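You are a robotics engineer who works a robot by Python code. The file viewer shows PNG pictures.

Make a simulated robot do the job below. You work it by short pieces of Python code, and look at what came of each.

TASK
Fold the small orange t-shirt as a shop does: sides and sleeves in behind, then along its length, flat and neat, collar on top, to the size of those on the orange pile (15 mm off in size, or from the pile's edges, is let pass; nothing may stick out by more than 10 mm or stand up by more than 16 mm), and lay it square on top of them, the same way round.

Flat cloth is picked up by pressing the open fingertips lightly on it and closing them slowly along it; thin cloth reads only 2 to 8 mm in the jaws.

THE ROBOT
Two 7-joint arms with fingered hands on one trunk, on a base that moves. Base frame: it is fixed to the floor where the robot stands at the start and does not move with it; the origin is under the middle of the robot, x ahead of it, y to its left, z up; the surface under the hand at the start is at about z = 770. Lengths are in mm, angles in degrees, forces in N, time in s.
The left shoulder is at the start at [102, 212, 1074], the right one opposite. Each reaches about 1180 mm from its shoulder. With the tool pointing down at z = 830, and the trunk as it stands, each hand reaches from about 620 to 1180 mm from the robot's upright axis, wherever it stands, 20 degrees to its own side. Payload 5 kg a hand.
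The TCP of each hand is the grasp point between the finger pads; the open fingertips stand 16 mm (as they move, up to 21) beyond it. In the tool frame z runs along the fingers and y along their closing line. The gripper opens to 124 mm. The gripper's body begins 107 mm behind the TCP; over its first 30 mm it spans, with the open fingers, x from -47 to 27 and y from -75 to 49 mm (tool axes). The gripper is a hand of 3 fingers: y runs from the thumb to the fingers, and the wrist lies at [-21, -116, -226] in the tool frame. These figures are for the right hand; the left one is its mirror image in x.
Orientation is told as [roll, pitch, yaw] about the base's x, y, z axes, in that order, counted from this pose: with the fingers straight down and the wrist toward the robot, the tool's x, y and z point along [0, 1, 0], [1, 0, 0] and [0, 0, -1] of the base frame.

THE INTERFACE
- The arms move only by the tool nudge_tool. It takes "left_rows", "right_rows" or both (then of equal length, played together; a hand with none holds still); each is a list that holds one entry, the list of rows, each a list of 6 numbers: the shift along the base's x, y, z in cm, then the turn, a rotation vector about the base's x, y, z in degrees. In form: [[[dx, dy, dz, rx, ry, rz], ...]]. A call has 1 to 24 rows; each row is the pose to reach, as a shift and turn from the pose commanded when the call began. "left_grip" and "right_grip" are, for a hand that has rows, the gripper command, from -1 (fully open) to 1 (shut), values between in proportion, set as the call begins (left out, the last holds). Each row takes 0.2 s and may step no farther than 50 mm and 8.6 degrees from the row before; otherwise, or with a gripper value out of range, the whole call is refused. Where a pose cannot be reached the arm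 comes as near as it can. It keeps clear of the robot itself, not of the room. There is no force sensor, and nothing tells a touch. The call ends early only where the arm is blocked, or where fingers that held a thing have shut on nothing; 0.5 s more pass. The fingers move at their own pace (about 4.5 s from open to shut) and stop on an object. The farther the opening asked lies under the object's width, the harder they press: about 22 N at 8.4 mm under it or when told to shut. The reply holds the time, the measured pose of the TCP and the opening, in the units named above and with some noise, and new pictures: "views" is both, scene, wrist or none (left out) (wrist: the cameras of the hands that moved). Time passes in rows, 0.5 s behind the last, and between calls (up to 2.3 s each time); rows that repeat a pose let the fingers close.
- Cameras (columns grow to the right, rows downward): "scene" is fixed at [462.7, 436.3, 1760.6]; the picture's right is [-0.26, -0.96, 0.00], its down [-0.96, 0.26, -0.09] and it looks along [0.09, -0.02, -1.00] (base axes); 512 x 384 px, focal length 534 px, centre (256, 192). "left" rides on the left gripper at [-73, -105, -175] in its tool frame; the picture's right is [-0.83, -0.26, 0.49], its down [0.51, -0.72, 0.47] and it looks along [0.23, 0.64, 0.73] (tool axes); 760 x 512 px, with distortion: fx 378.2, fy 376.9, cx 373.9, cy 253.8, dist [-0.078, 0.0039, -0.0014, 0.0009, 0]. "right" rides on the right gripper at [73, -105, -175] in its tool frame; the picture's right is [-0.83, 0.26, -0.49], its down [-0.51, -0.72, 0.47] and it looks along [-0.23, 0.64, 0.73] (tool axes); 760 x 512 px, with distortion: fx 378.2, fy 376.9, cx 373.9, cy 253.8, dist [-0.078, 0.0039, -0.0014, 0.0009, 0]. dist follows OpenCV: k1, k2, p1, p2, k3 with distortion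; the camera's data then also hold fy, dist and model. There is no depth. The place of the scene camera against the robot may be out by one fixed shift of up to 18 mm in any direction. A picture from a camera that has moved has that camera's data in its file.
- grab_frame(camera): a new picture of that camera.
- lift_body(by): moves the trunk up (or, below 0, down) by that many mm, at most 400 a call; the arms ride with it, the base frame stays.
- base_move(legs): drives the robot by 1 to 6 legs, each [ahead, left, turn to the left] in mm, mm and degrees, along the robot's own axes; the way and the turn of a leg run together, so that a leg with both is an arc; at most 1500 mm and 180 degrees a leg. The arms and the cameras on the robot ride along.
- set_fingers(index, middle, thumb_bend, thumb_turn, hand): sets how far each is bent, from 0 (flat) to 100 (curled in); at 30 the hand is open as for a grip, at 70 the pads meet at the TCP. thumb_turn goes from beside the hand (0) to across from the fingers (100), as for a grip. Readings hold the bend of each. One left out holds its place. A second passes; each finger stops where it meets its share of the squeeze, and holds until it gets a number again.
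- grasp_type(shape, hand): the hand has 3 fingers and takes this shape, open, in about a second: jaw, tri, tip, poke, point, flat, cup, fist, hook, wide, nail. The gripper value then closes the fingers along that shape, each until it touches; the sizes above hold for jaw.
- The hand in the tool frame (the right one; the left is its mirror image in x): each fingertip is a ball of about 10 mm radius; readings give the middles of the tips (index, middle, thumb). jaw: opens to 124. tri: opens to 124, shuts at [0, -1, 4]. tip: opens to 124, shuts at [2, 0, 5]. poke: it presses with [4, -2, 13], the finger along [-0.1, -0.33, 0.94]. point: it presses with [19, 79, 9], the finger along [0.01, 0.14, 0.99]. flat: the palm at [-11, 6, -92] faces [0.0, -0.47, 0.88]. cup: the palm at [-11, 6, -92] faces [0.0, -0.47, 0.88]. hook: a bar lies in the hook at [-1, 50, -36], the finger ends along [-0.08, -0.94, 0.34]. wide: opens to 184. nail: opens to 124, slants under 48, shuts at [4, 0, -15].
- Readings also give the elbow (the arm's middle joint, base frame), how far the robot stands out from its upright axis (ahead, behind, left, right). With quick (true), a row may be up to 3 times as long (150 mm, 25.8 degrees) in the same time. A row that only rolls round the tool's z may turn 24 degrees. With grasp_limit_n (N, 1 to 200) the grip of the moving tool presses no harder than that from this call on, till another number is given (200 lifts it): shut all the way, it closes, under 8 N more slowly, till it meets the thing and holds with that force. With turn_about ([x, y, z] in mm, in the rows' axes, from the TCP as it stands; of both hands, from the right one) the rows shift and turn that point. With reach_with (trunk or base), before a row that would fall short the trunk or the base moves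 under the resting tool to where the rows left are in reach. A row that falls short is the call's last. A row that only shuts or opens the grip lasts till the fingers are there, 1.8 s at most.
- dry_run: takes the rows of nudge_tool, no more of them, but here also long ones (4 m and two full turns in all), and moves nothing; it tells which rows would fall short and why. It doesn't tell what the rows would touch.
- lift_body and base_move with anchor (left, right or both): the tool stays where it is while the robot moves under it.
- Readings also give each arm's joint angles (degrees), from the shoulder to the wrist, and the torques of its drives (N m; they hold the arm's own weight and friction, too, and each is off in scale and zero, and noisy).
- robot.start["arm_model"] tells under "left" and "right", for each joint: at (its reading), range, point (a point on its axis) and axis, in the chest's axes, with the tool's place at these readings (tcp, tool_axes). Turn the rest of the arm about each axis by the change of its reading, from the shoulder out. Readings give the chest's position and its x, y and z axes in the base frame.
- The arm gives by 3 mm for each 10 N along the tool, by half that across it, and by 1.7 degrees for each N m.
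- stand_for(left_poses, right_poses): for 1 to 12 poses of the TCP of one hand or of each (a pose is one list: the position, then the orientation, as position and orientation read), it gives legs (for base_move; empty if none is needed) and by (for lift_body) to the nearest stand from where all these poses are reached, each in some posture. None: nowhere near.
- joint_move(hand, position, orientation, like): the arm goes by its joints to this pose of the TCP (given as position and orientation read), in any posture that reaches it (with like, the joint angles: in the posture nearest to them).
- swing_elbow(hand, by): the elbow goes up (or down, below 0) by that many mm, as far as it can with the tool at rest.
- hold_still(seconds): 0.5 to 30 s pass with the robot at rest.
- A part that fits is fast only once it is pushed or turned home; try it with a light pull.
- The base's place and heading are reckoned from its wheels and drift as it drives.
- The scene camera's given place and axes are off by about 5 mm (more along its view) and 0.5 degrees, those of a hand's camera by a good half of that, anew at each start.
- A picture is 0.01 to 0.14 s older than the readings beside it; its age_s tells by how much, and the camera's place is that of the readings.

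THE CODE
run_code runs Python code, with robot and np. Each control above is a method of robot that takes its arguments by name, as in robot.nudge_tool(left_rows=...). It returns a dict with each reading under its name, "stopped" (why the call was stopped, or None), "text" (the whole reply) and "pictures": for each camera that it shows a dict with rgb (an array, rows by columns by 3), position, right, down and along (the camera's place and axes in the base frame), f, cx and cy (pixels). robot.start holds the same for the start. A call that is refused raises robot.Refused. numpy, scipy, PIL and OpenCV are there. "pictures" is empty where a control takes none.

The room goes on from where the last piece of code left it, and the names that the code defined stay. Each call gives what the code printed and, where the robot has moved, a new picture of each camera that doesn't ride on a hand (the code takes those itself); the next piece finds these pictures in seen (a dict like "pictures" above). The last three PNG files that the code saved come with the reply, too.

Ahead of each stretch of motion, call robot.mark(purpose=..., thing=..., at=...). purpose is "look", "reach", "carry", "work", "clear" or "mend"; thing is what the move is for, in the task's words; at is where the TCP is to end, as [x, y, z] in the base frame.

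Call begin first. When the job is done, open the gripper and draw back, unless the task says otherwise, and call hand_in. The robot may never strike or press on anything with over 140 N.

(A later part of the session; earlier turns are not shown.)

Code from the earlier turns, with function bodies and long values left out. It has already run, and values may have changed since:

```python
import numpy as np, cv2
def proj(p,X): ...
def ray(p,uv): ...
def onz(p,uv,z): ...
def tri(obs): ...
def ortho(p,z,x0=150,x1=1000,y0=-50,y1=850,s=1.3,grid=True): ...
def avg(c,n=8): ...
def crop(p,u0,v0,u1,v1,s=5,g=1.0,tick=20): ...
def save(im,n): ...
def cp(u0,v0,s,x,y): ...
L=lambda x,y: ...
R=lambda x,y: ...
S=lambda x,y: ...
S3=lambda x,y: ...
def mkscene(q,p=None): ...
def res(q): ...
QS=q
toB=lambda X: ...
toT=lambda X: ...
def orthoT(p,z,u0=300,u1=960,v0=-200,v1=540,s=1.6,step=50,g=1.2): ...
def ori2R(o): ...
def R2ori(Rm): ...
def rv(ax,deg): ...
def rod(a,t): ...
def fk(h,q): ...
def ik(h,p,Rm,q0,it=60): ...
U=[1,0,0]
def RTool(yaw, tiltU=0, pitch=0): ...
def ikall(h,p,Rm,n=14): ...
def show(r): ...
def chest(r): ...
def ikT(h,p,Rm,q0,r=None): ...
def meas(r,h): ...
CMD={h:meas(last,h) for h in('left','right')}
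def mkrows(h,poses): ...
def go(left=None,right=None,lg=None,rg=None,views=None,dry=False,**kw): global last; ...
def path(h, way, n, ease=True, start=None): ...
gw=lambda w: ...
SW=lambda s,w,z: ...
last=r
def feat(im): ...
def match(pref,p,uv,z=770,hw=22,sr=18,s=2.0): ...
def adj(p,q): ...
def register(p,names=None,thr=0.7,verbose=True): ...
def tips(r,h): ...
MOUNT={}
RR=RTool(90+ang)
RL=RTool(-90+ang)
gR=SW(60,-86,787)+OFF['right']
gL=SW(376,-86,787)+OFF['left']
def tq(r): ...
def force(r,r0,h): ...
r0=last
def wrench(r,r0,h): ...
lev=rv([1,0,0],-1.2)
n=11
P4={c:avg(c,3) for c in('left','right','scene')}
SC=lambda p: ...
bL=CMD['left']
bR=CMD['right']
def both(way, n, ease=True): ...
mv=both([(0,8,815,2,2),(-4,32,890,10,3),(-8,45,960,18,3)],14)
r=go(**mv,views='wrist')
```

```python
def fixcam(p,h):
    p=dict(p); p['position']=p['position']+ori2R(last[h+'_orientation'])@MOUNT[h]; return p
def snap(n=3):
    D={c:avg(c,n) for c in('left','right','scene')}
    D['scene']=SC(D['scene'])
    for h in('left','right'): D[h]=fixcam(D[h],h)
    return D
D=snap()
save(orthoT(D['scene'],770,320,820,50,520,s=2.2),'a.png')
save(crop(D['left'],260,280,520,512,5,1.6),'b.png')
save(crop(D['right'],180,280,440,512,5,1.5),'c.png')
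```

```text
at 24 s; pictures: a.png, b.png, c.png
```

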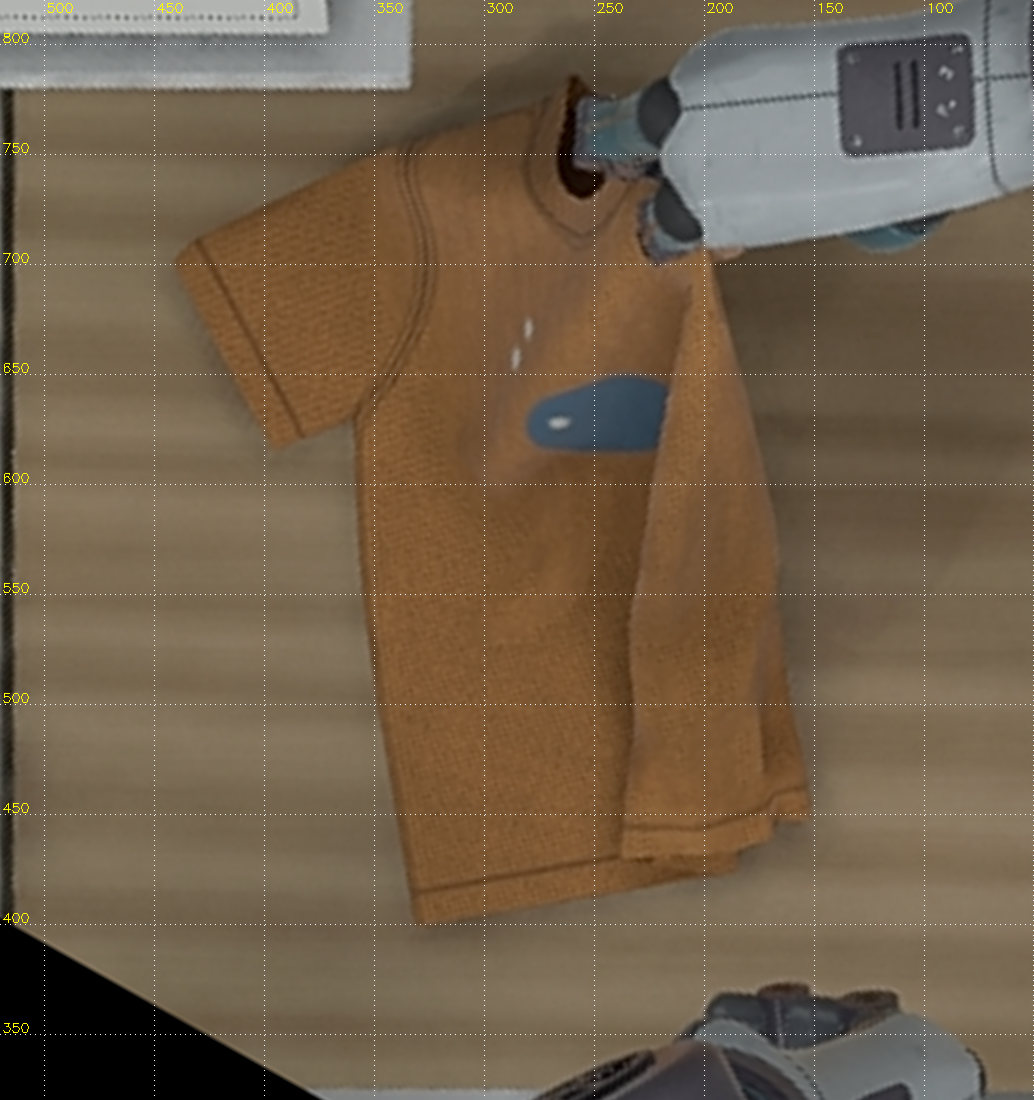

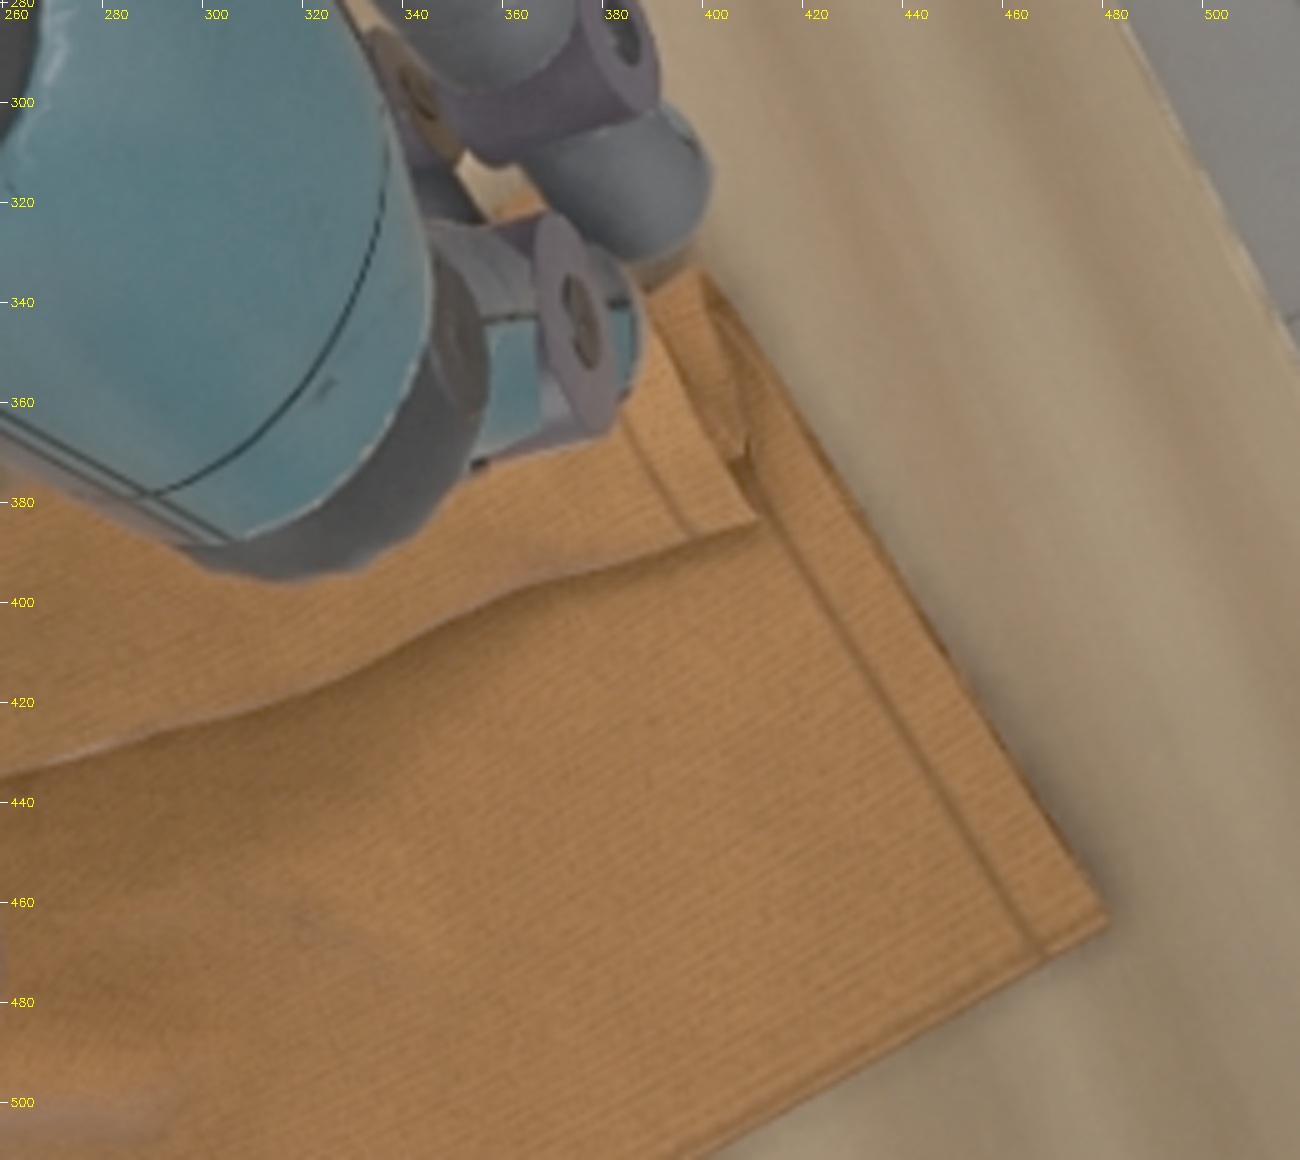

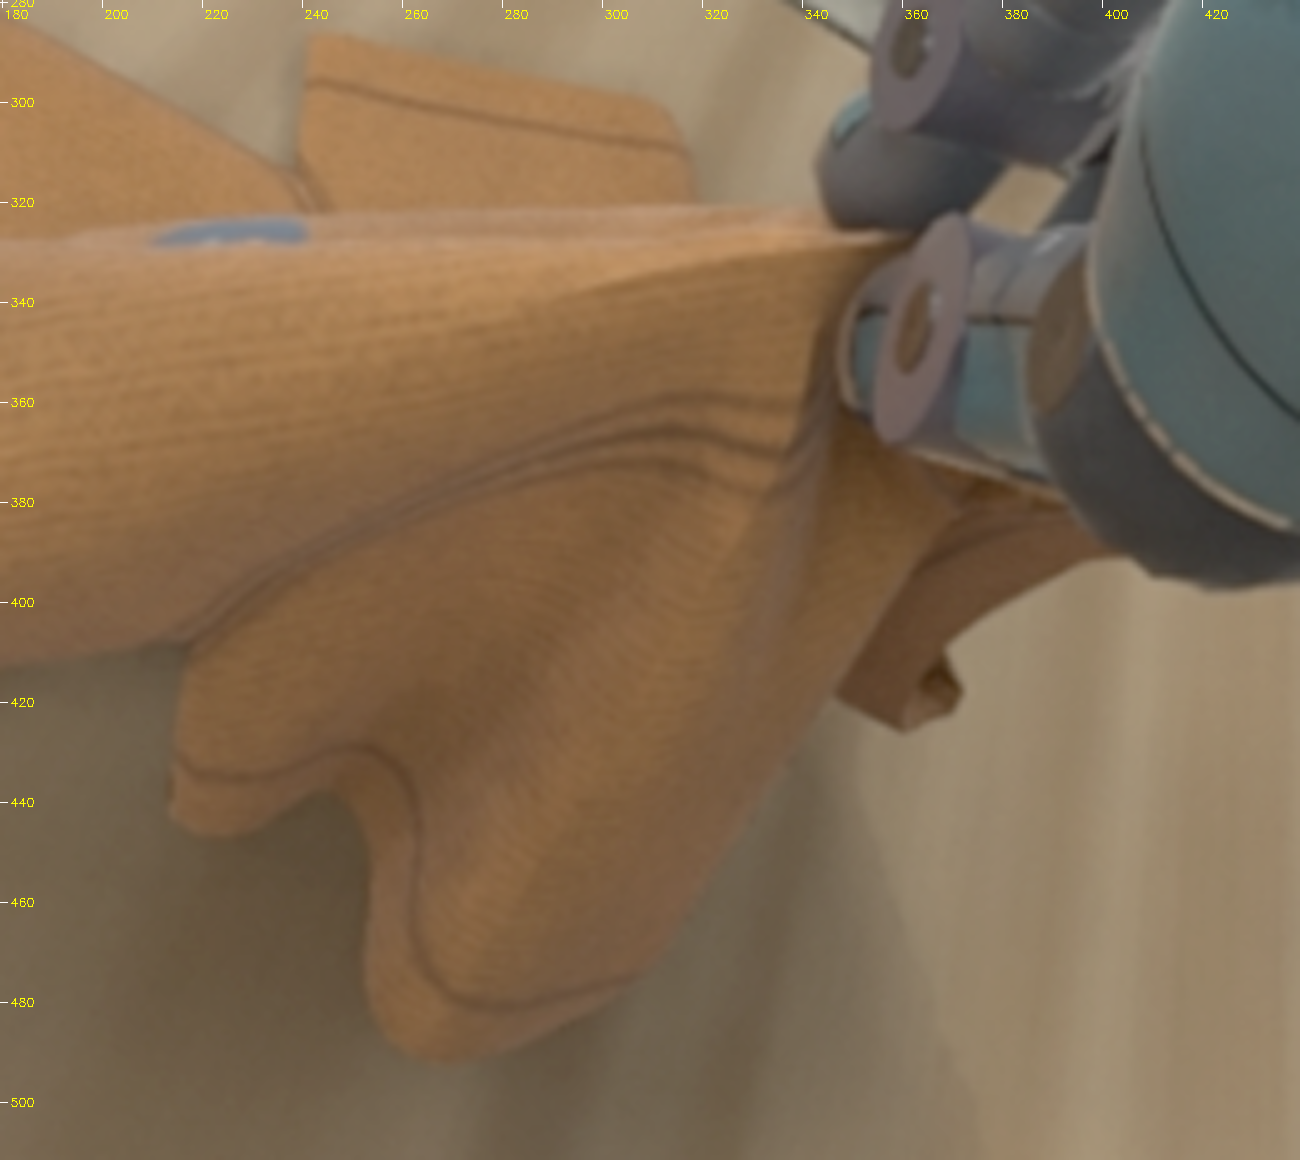

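```python
pr=np.array([752,135,786.])
rr=path('right',[(np.array([722,190,870.]),rv(U,12)@bR[1]),(pr,rv(U,6)@bR[1])],13)
ll=path('left',[(np.array([420,306,860.]),RTool(-37))],13)
print(go(left=ll,right=rr,dry=True))
robot.mark(purpose='mend',thing='small orange t-shirt, lay the shoulder back down',at=list(toB(pr)))
r=go(left=ll,right=rr,lg=gw(40))
# let go and draw back toward the hem
rr=[CMD['right']]*3+path('right',[(pr+[-5,-12,35],rv(U,4)@bR[1]),(np.array([600,120,880.]),RTool(70)),(np.array([480,130,870.]),RTool(50))],12)
robot.mark(purpose='mend',thing='small orange t-shirt, go to the right hem corner',at=list(toB(rr[-1][0])))
r=go(right=rr,rg=gw(40))
D=snap()
save(orthoT(D['scene'],770,320,860,0,520,s=2.0),'a.png')
save(np.hstack([orthoT(D[c],770,330,620,60,400,s=2.4) for c in('left','right')]),'b.png')
save(np.hstack([D[c]['rgb'] for c in('left','right')]),'c.png')
```

```text
every row is in reach
left fingertips at the last pose, as now bent (base frame): [[330.0, 389.0, 855.0], [342.0, 414.0, 855.0], [325.0, 407.0, 859.0]]
right fingertips at the last pose, as now bent (base frame): [[682.0, 315.0, 783.0], [709.0, 322.0, 784.0], [698.0, 302.0, 782.0]]
left T [419.4 306.2 860. ] ori [0.0, -0.1, -22.6] w 40.3 q [ 80.  66. -65. 126.  66. -53.   9.] elb [   1.  678. 1100.]
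right T [750.9 135.  788.3] ori [-0.6, -7.5, 107.4] w 0.0 q [ 87.  24. -57.  60.  94. -65. -62.] elb [ 418. -267. 1011.]
t 26.6 stopped None
left T [419.7 306.  859.8] ori [0.0, -0.1, -22.6] w 40.3 q [ 79.  66. -65. 126.  66. -53.   9.] elb [   1.  678. 1100.]
right T [479.1 130.  871. ] ori [-0.3, -0.4, 64.3] w 40.3 q [ 80.  40. -65. 125.  43. -74.  37.] elb [ 363. -403. 1002.]
t 31.1 stopped None
at 31 s; pictures: scene, a.png, b.png, c.png
```

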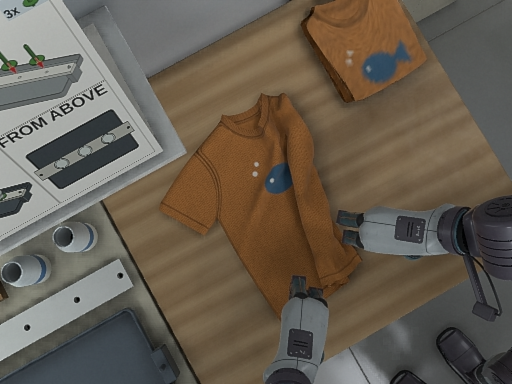

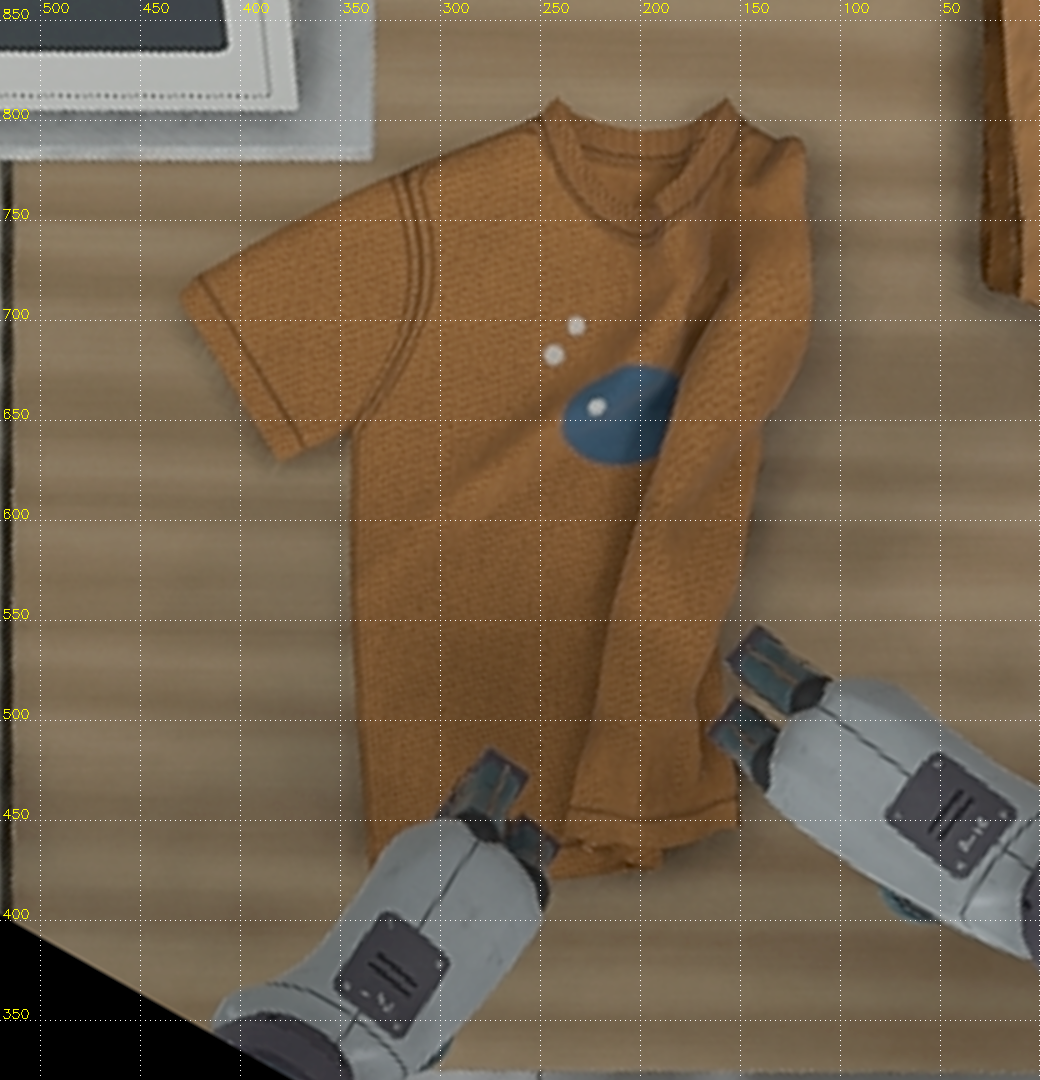

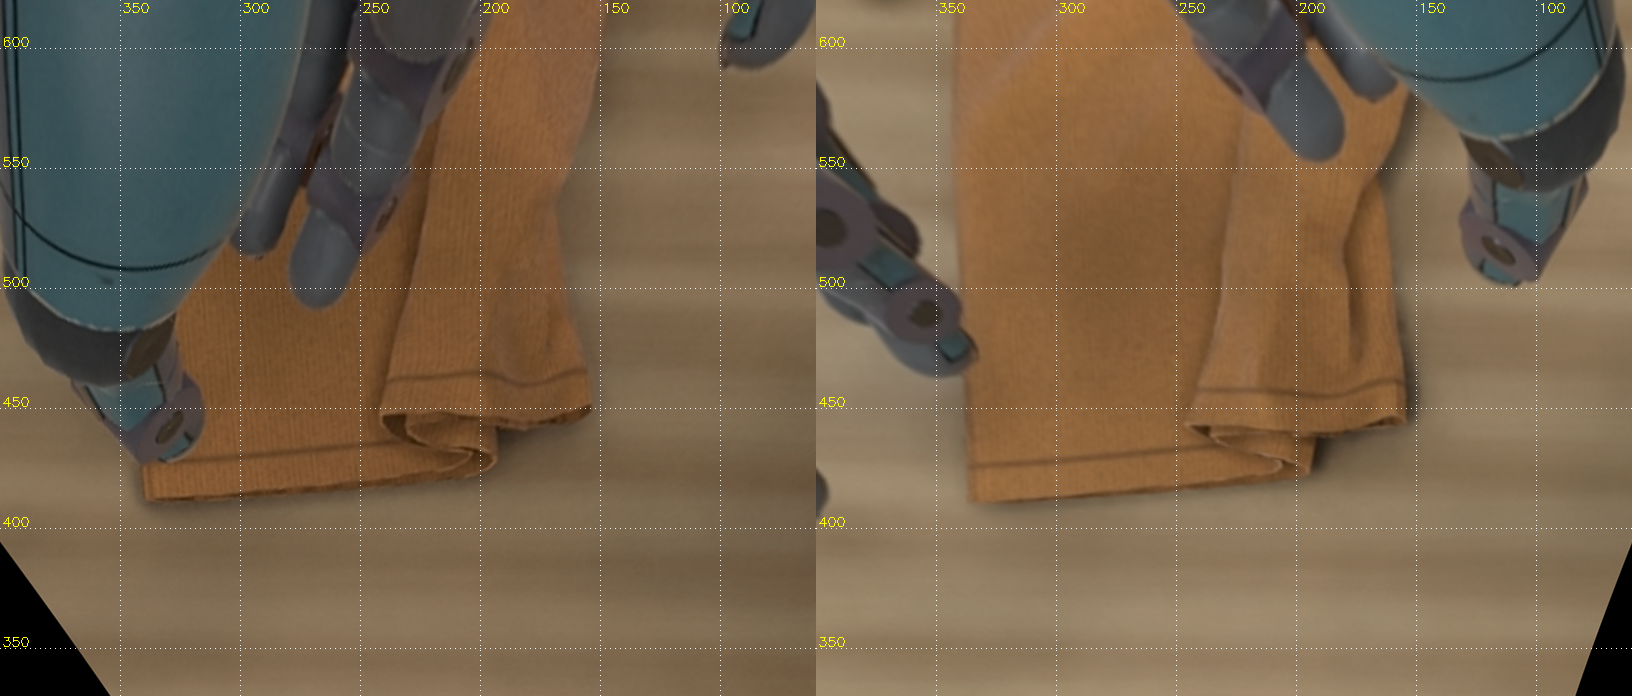

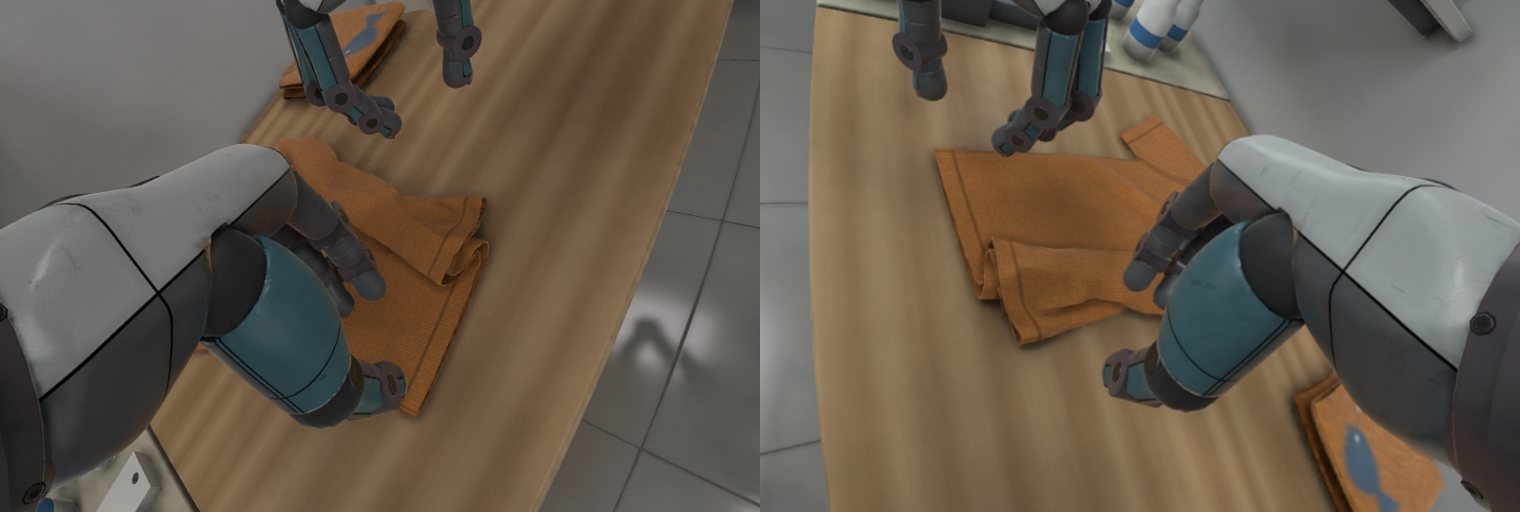

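```python
def at_tip(p_tip,Rm,tip): return np.array(p_tip,float)-Rm@np.array(tip,float)
print(last['left_fingertips'],last['right_fingertips'])
thL=np.array(last['left_fingertips'][2]); thR=np.array(last['right_fingertips'][2])
RLc=RTool(-40)@lev; RRt=RTool(42)@rv([1,0,0],-12)
pl=at_tip([418,332,778.5],RLc,thL); pr=at_tip([453,164,777.5],RRt,thR)
print(pl,pr,(RRt@np.array(last['right_fingertips']).T).T+pr)
r0=last
robot.mark(purpose='mend',thing='small orange t-shirt, hem corners',at=list(toB(pr)))
r=go(left=path('left',[(pl+[0,0,25],RLc),(pl,RLc)],9),right=path('right',[(pr+[0,0,30],RRt),(pr,RRt)],9),views='wrist'); tq(r)
for h in('left','right'): print(h,'lag',(meas(r,h)[0]-CMD[h][0]).round(1),wrench(r,r0,h))
save(np.hstack([crop(r['pictures'][h],250,200,510,480,3,1.4) for h in('left','right')]),'a.png')
```

```text
[[-9.4, 29.5, 4.8], [16.3, 29.5, 5.2], [-0.5, -31.0, 3.4]] [[8.6, 29.7, 5.2], [-15.7, 30.7, 5.2], [-0.2, -31.1, 4.9]]
[442.  312.5 782.5] [474.7 183.8 788.8] [[491.4 210.4 789.8]
 [508.3 193.  790.1]
 [453.  164.  777.5]]
left T [441.4 312.1 786.8] ori [0.2, -1.2, -25.5] w 40.8 q [ 75.  63. -67. 118.  65. -46.   1.] elb [  10.  667. 1068.]
right T [472.9 183.5 790.8] ori [-0.3, -12.1, 56.4] w 40.3 q [ 68.  35. -68. 122.  15. -67.  50.] elb [ 320. -374.  925.]
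t 33.2 stopped None
  left [24.3, 14.59, 10.32, 4.39, -0.27, -0.11, 0.01] [57.0, 57.0, 56.0, 100.0] [[-9.4, 29.5, 4.8], [16.3, 29.5, 5.2], [-0.5, -31.0, 3.4]]
  right [29.14, 3.88, 12.44, 10.54, -0.71, 0.73, 0.06] [57.0, 57.0, 57.0, 100.0] [[8.6, 29.7, 5.2], [-15.7, 30.7, 5.2], [0.2, -32.0, 2.5]]
left lag [-0.6 -0.4  4.3] ('F', [1.7, 0.8, 4.4], 'Mtool', [0.11, -0.24, 0.07])
right lag [-1.8 -0.3  2. ] ('F', [9.2, 1.4, 5.8], 'Mtool', [2.19, 1.44, -0.81])
at 33 s; pictures: scene, a.png
```

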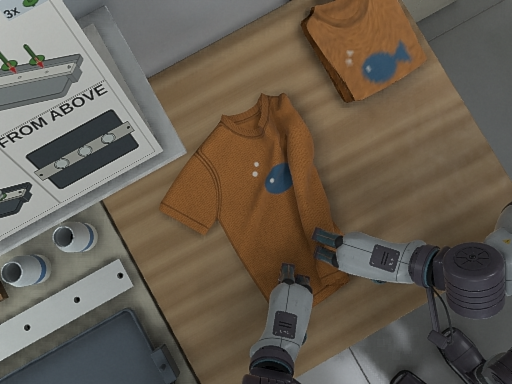

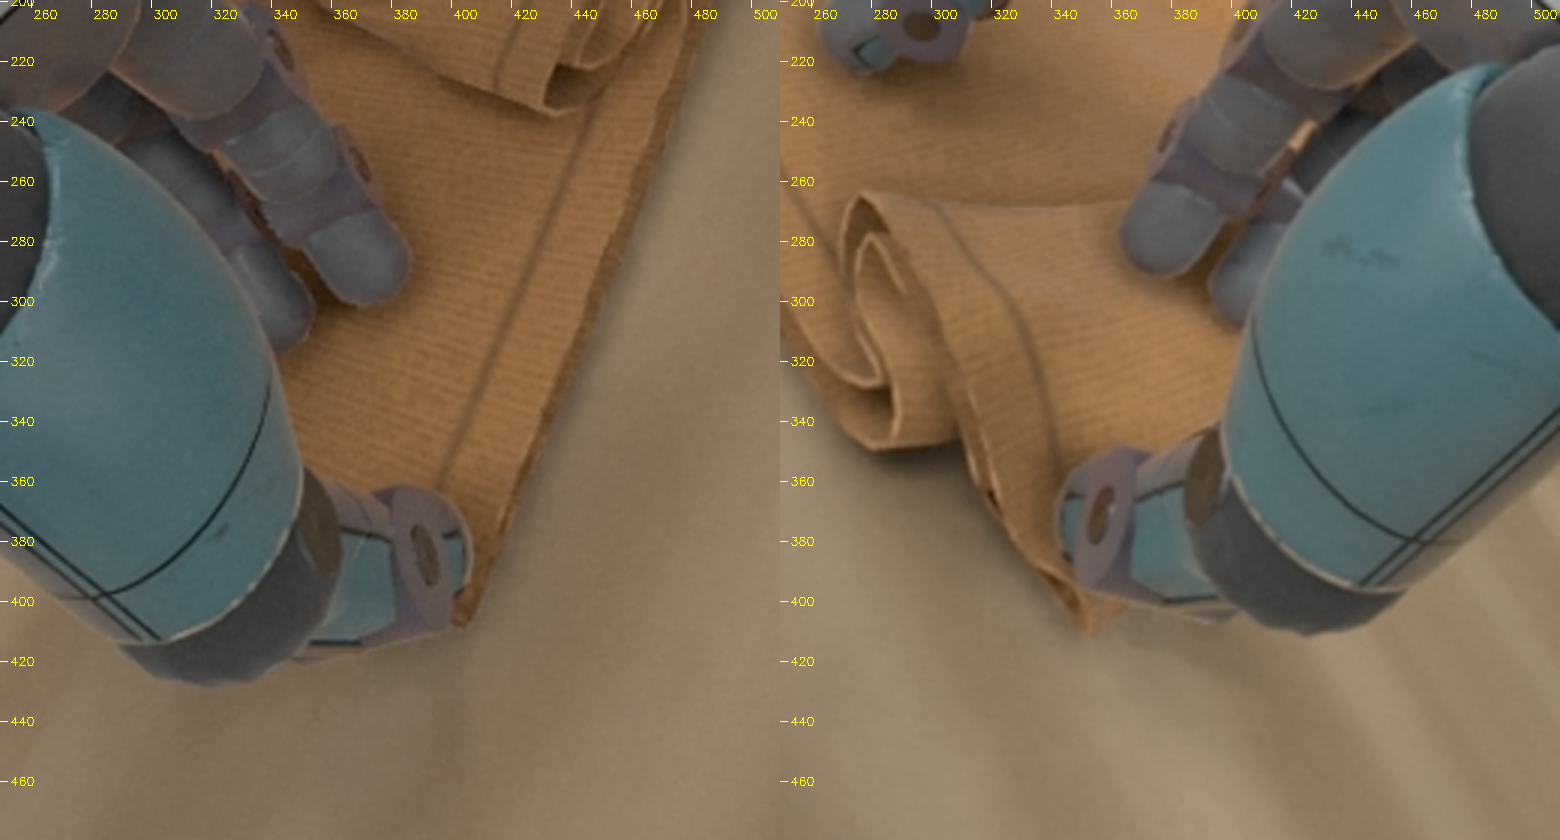

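```python
thR=np.array([0.2,-32,3.2]); RRc=RTool(42)@lev
way=[(at_tip([447,120,777.5],RRt,thR),RRt),(at_tip([441,82,776],RRc,thR),RRc)]
robot.mark(purpose='mend',thing='small orange t-shirt, draw the hem pleat out',at=list(toB(way[-1][0])))
r=go(right=path('right',way,9),views='wrist'); tq(r)
print('lag',(meas(r,'right')[0]-CMD['right'][0]).round(1))
D=snap(2)
save(np.hstack([D[c]['rgb'] for c in('left','right')]),'a.png')
save(crop(D['right'],200,160,510,480,3,1.4),'b.png')
```

```text
left T [441.5 312.1 786.8] ori [0.2, -1.0, -25.5] w 40.0 q [ 75.  63. -67. 118.  65. -46.   1.] elb [  11.  666. 1067.]
right T [463.7 103.6 785.4] ori [-0.4, -1.8, 56.4] w 40.0 q [ 71.  43. -68. 125.  29. -70.  46.] elb [ 319. -429.  964.]
t 35.6 stopped None
  left [22.97, 15.09, 9.57, 4.43, -0.02, -0.14, -0.03] [57.0, 57.0, 57.0, 100.0] [[-8.6, 30.0, 4.5], [16.3, 29.5, 5.2], [0.0, -30.8, 3.0]]
  right [25.69, 7.69, 9.58, 8.04, -0.2, -0.3, -0.02] [57.0, 58.0, 57.0, 100.0] [[8.6, 29.7, 5.2], [-16.8, 29.2, 3.9], [0.4, -32.5, 3.7]]
lag [-1.2  0.4  5.5]
at 36 s; pictures: scene, a.png, b.png
```

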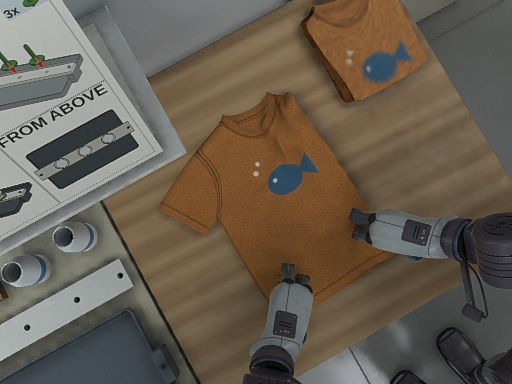

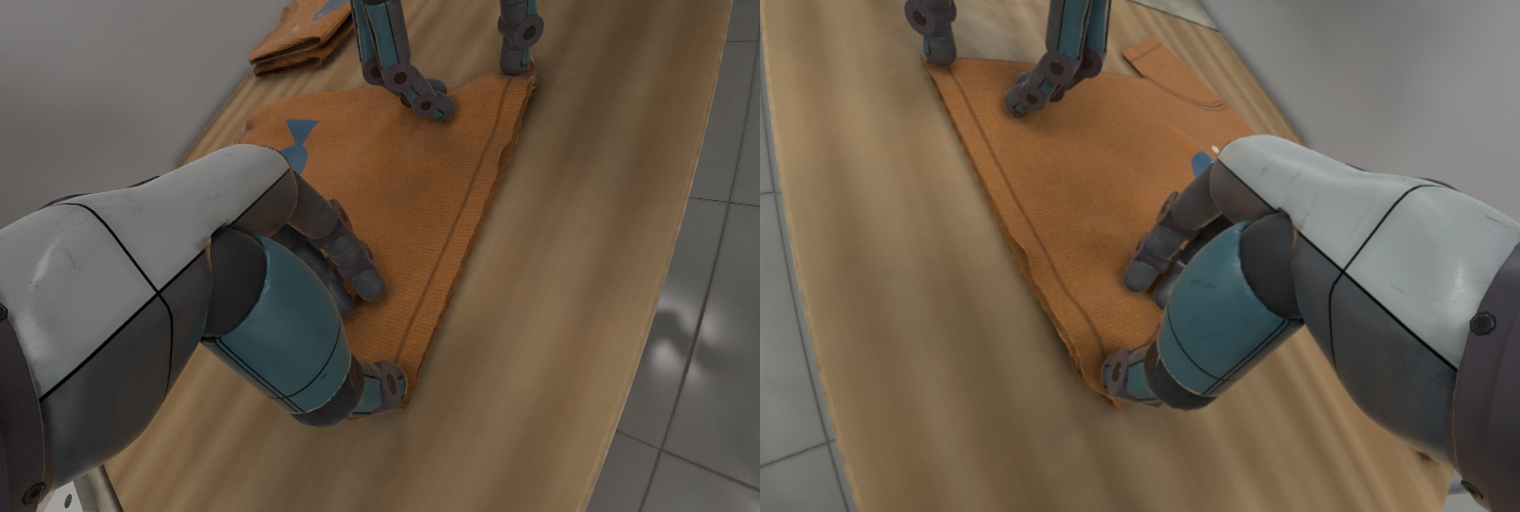

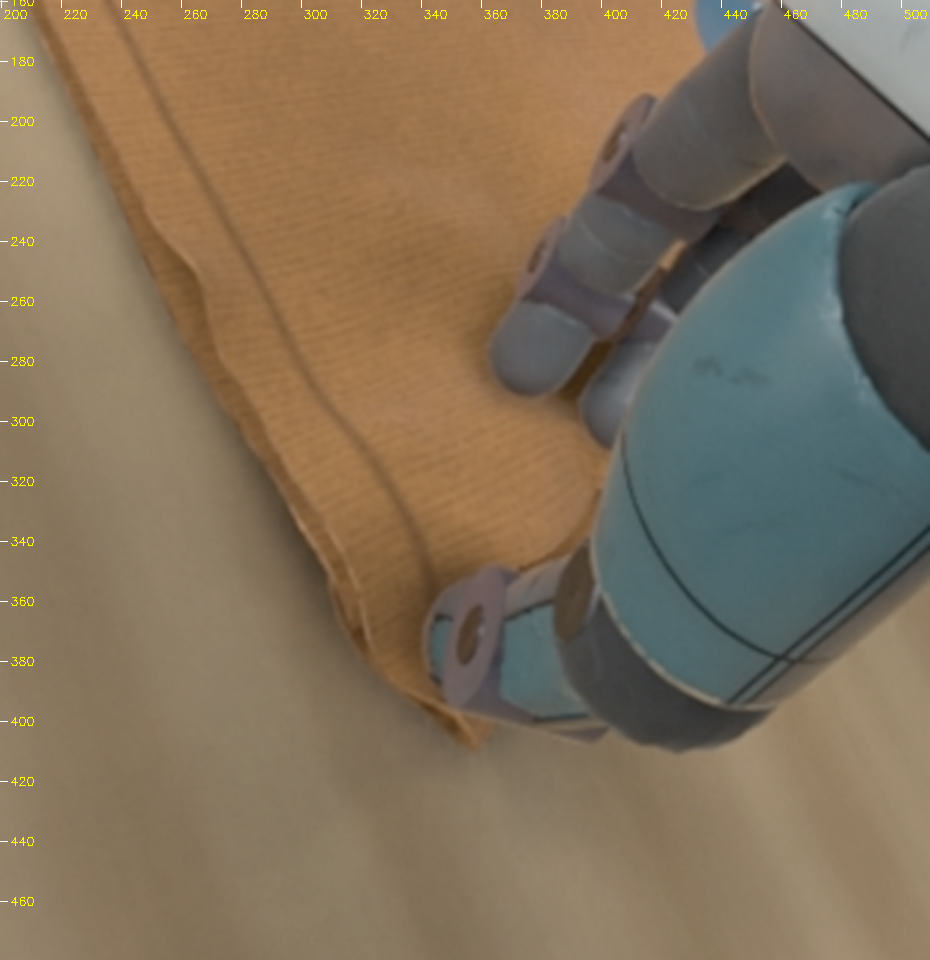

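```python
save(crop(D['left'],400,20,580,220,6,1.5),'a.png')
save(orthoT(D['scene'],770,360,860,0,460,s=2.0),'b.png')
save(np.hstack([orthoT(D[c],770,370,620,30,380,s=2.4) for c in('left','right')]),'c.png')
```

```text
at 36 s; pictures: a.png, b.png, c.png
```

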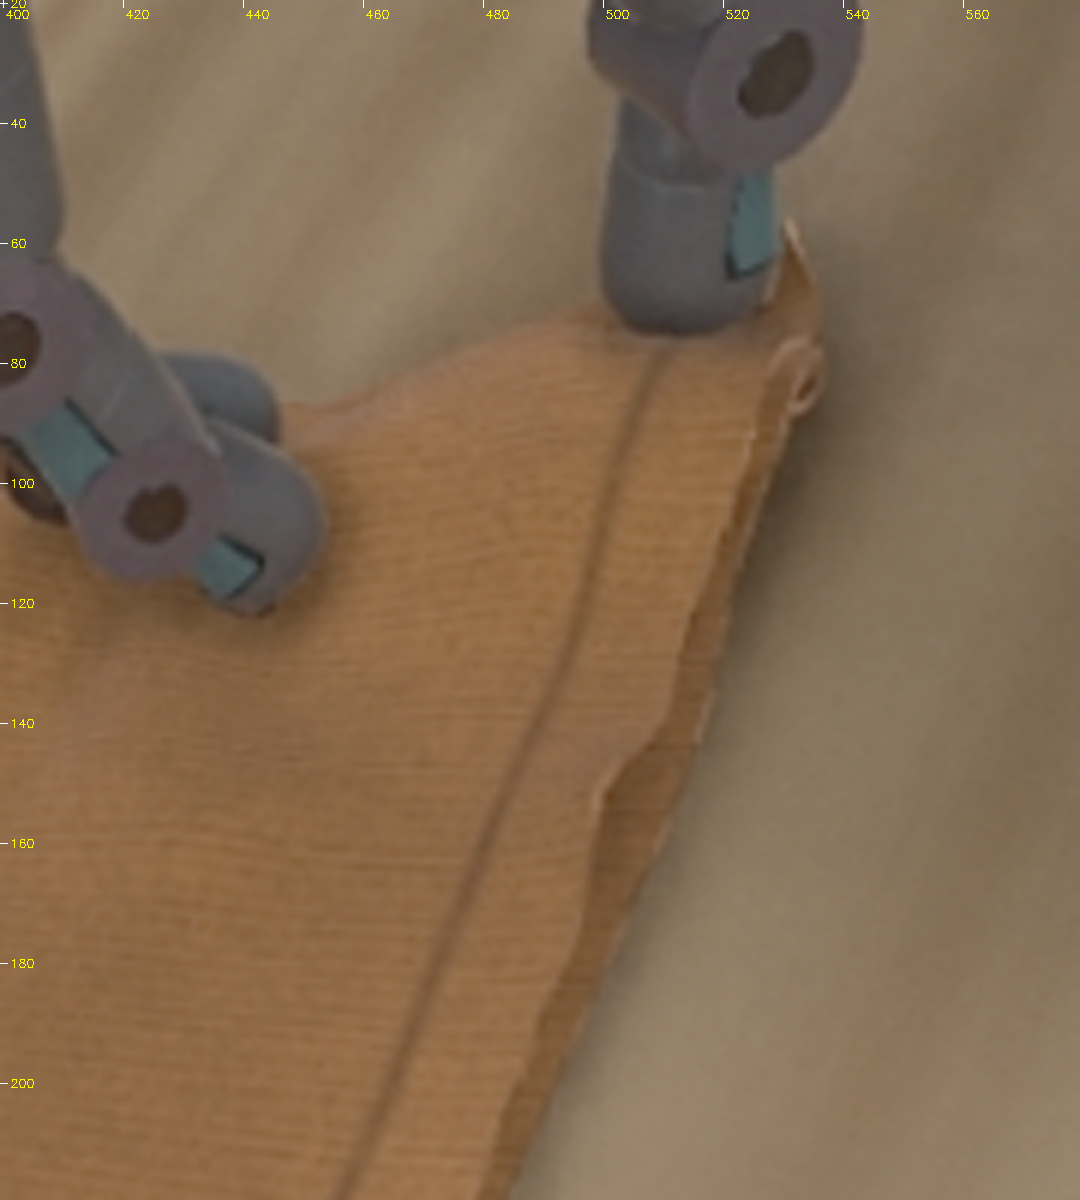

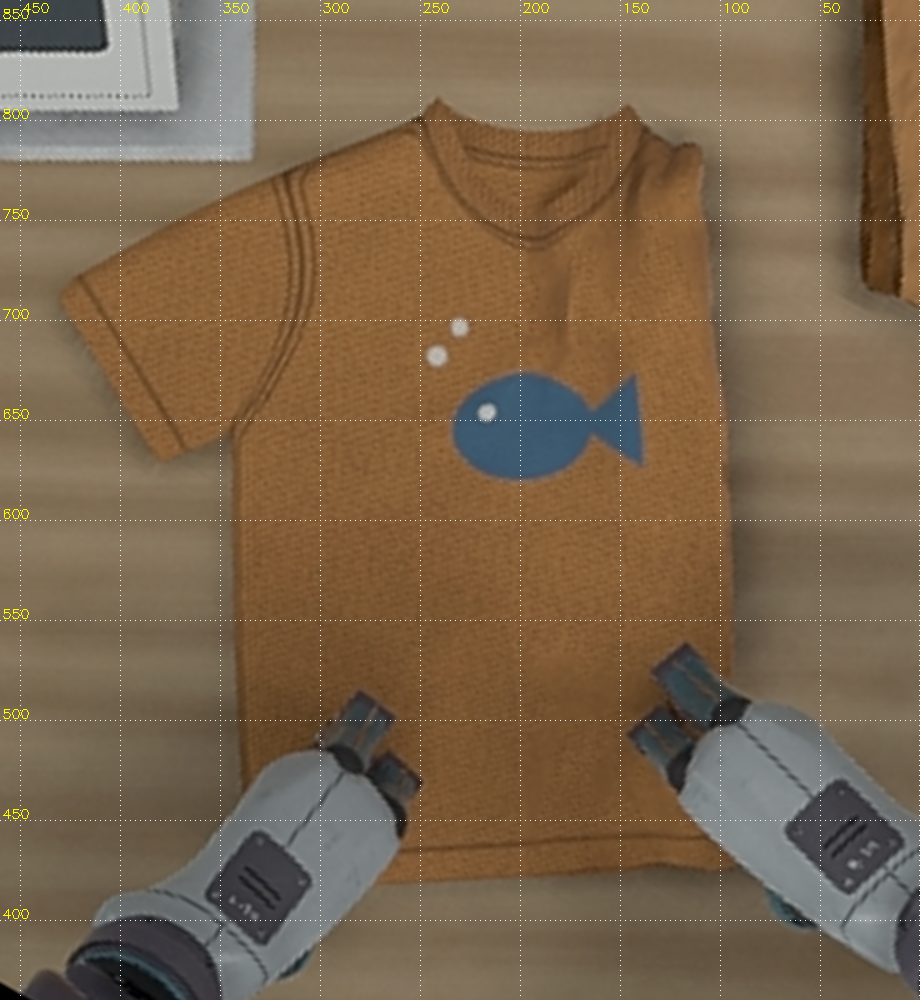

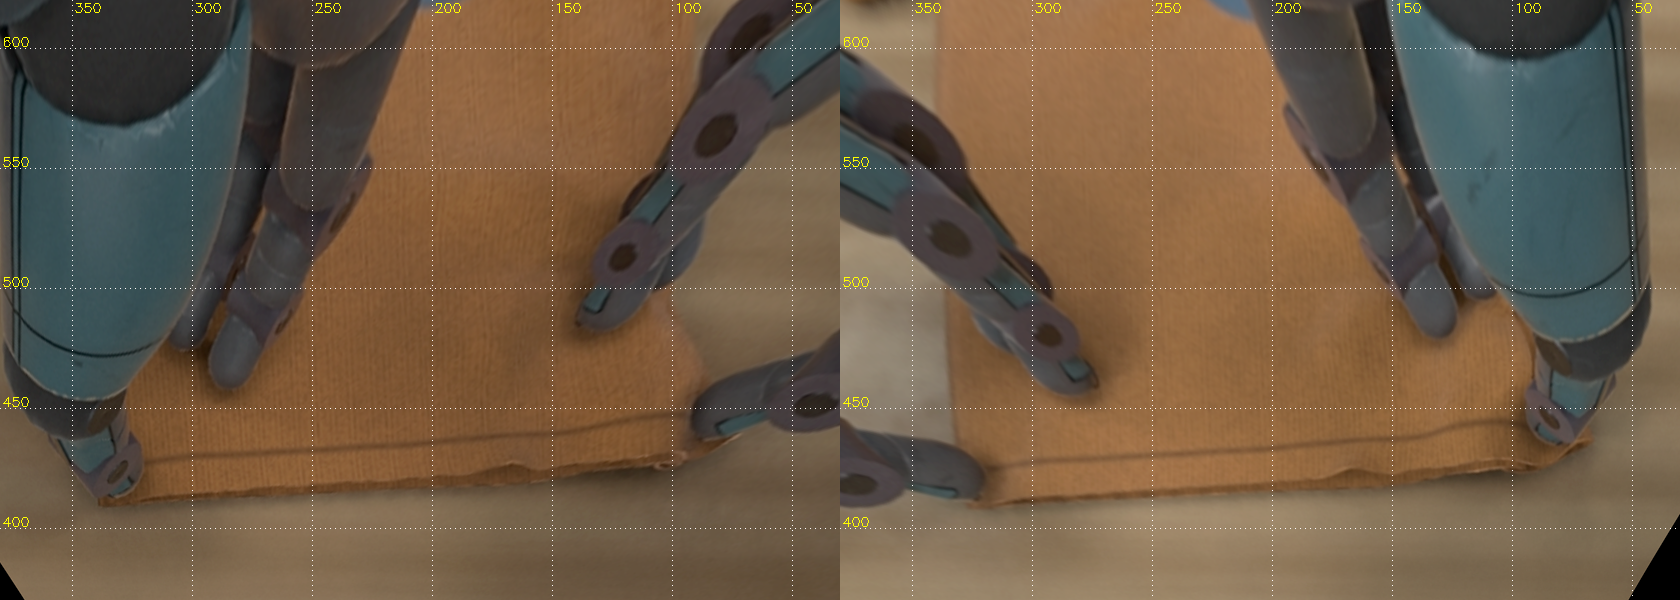

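```python
def closing(h,shift,dz,n=10,nm=7):
    p,Rm=CMD[h]; y=Rm[:,1].copy(); y[2]=0; y/=np.linalg.norm(y)
    return [(p+y*shift*min(1,(i+1)/nm)+[0,0,dz],Rm) for i in range(n)]
ll=closing('left',14,0.5); rr=closing('right',14,1.5)
robot.mark(purpose='work',thing='small orange t-shirt, pinch the hem corners',at=list(toB(rr[-1][0])))
r=go(left=ll,right=rr,lg=1,rg=1,grasp_limit_n=14); tq(r)
D=snap(2)
save(np.hstack([crop(D['left'],300,240,480,440,4,1.6),crop(D['right'],270,240,450,440,4,1.6)]),'a.png')
save(np.hstack([crop(D['left'],400,20,600,220,4,1.6),crop(D['right'],150,20,350,220,4,1.6)]),'b.png')
```

```text
left T [453.  304.  785.8] ori [0.2, -1.3, -25.5] w 1.3 q [ 76.  61. -68. 117.  64. -46.   2.] elb [  23.  661. 1065.]
right T [473.7 112.4 785.7] ori [-0.4, -1.7, 56.3] w 0.0 q [ 72.  42. -68. 124.  29. -70.  45.] elb [ 325. -419.  963.]
t 38.1 stopped None
  left [25.73, 14.67, 11.82, 4.95, -0.28, 0.26, -0.02] [71.0, 73.0, 63.0, 100.0] [[-9.0, 0.3, 3.8], [15.2, -0.5, 2.4], [0.1, -18.0, 2.8]]
  right [27.74, 6.22, 11.61, 9.21, -0.45, 0.28, 0.25] [68.0, 70.0, 70.0, 100.0] [[9.4, 6.7, 6.1], [-15.5, 9.5, 4.2], [-0.4, -13.8, 3.9]]
at 38 s; pictures: scene, a.png, b.png
```

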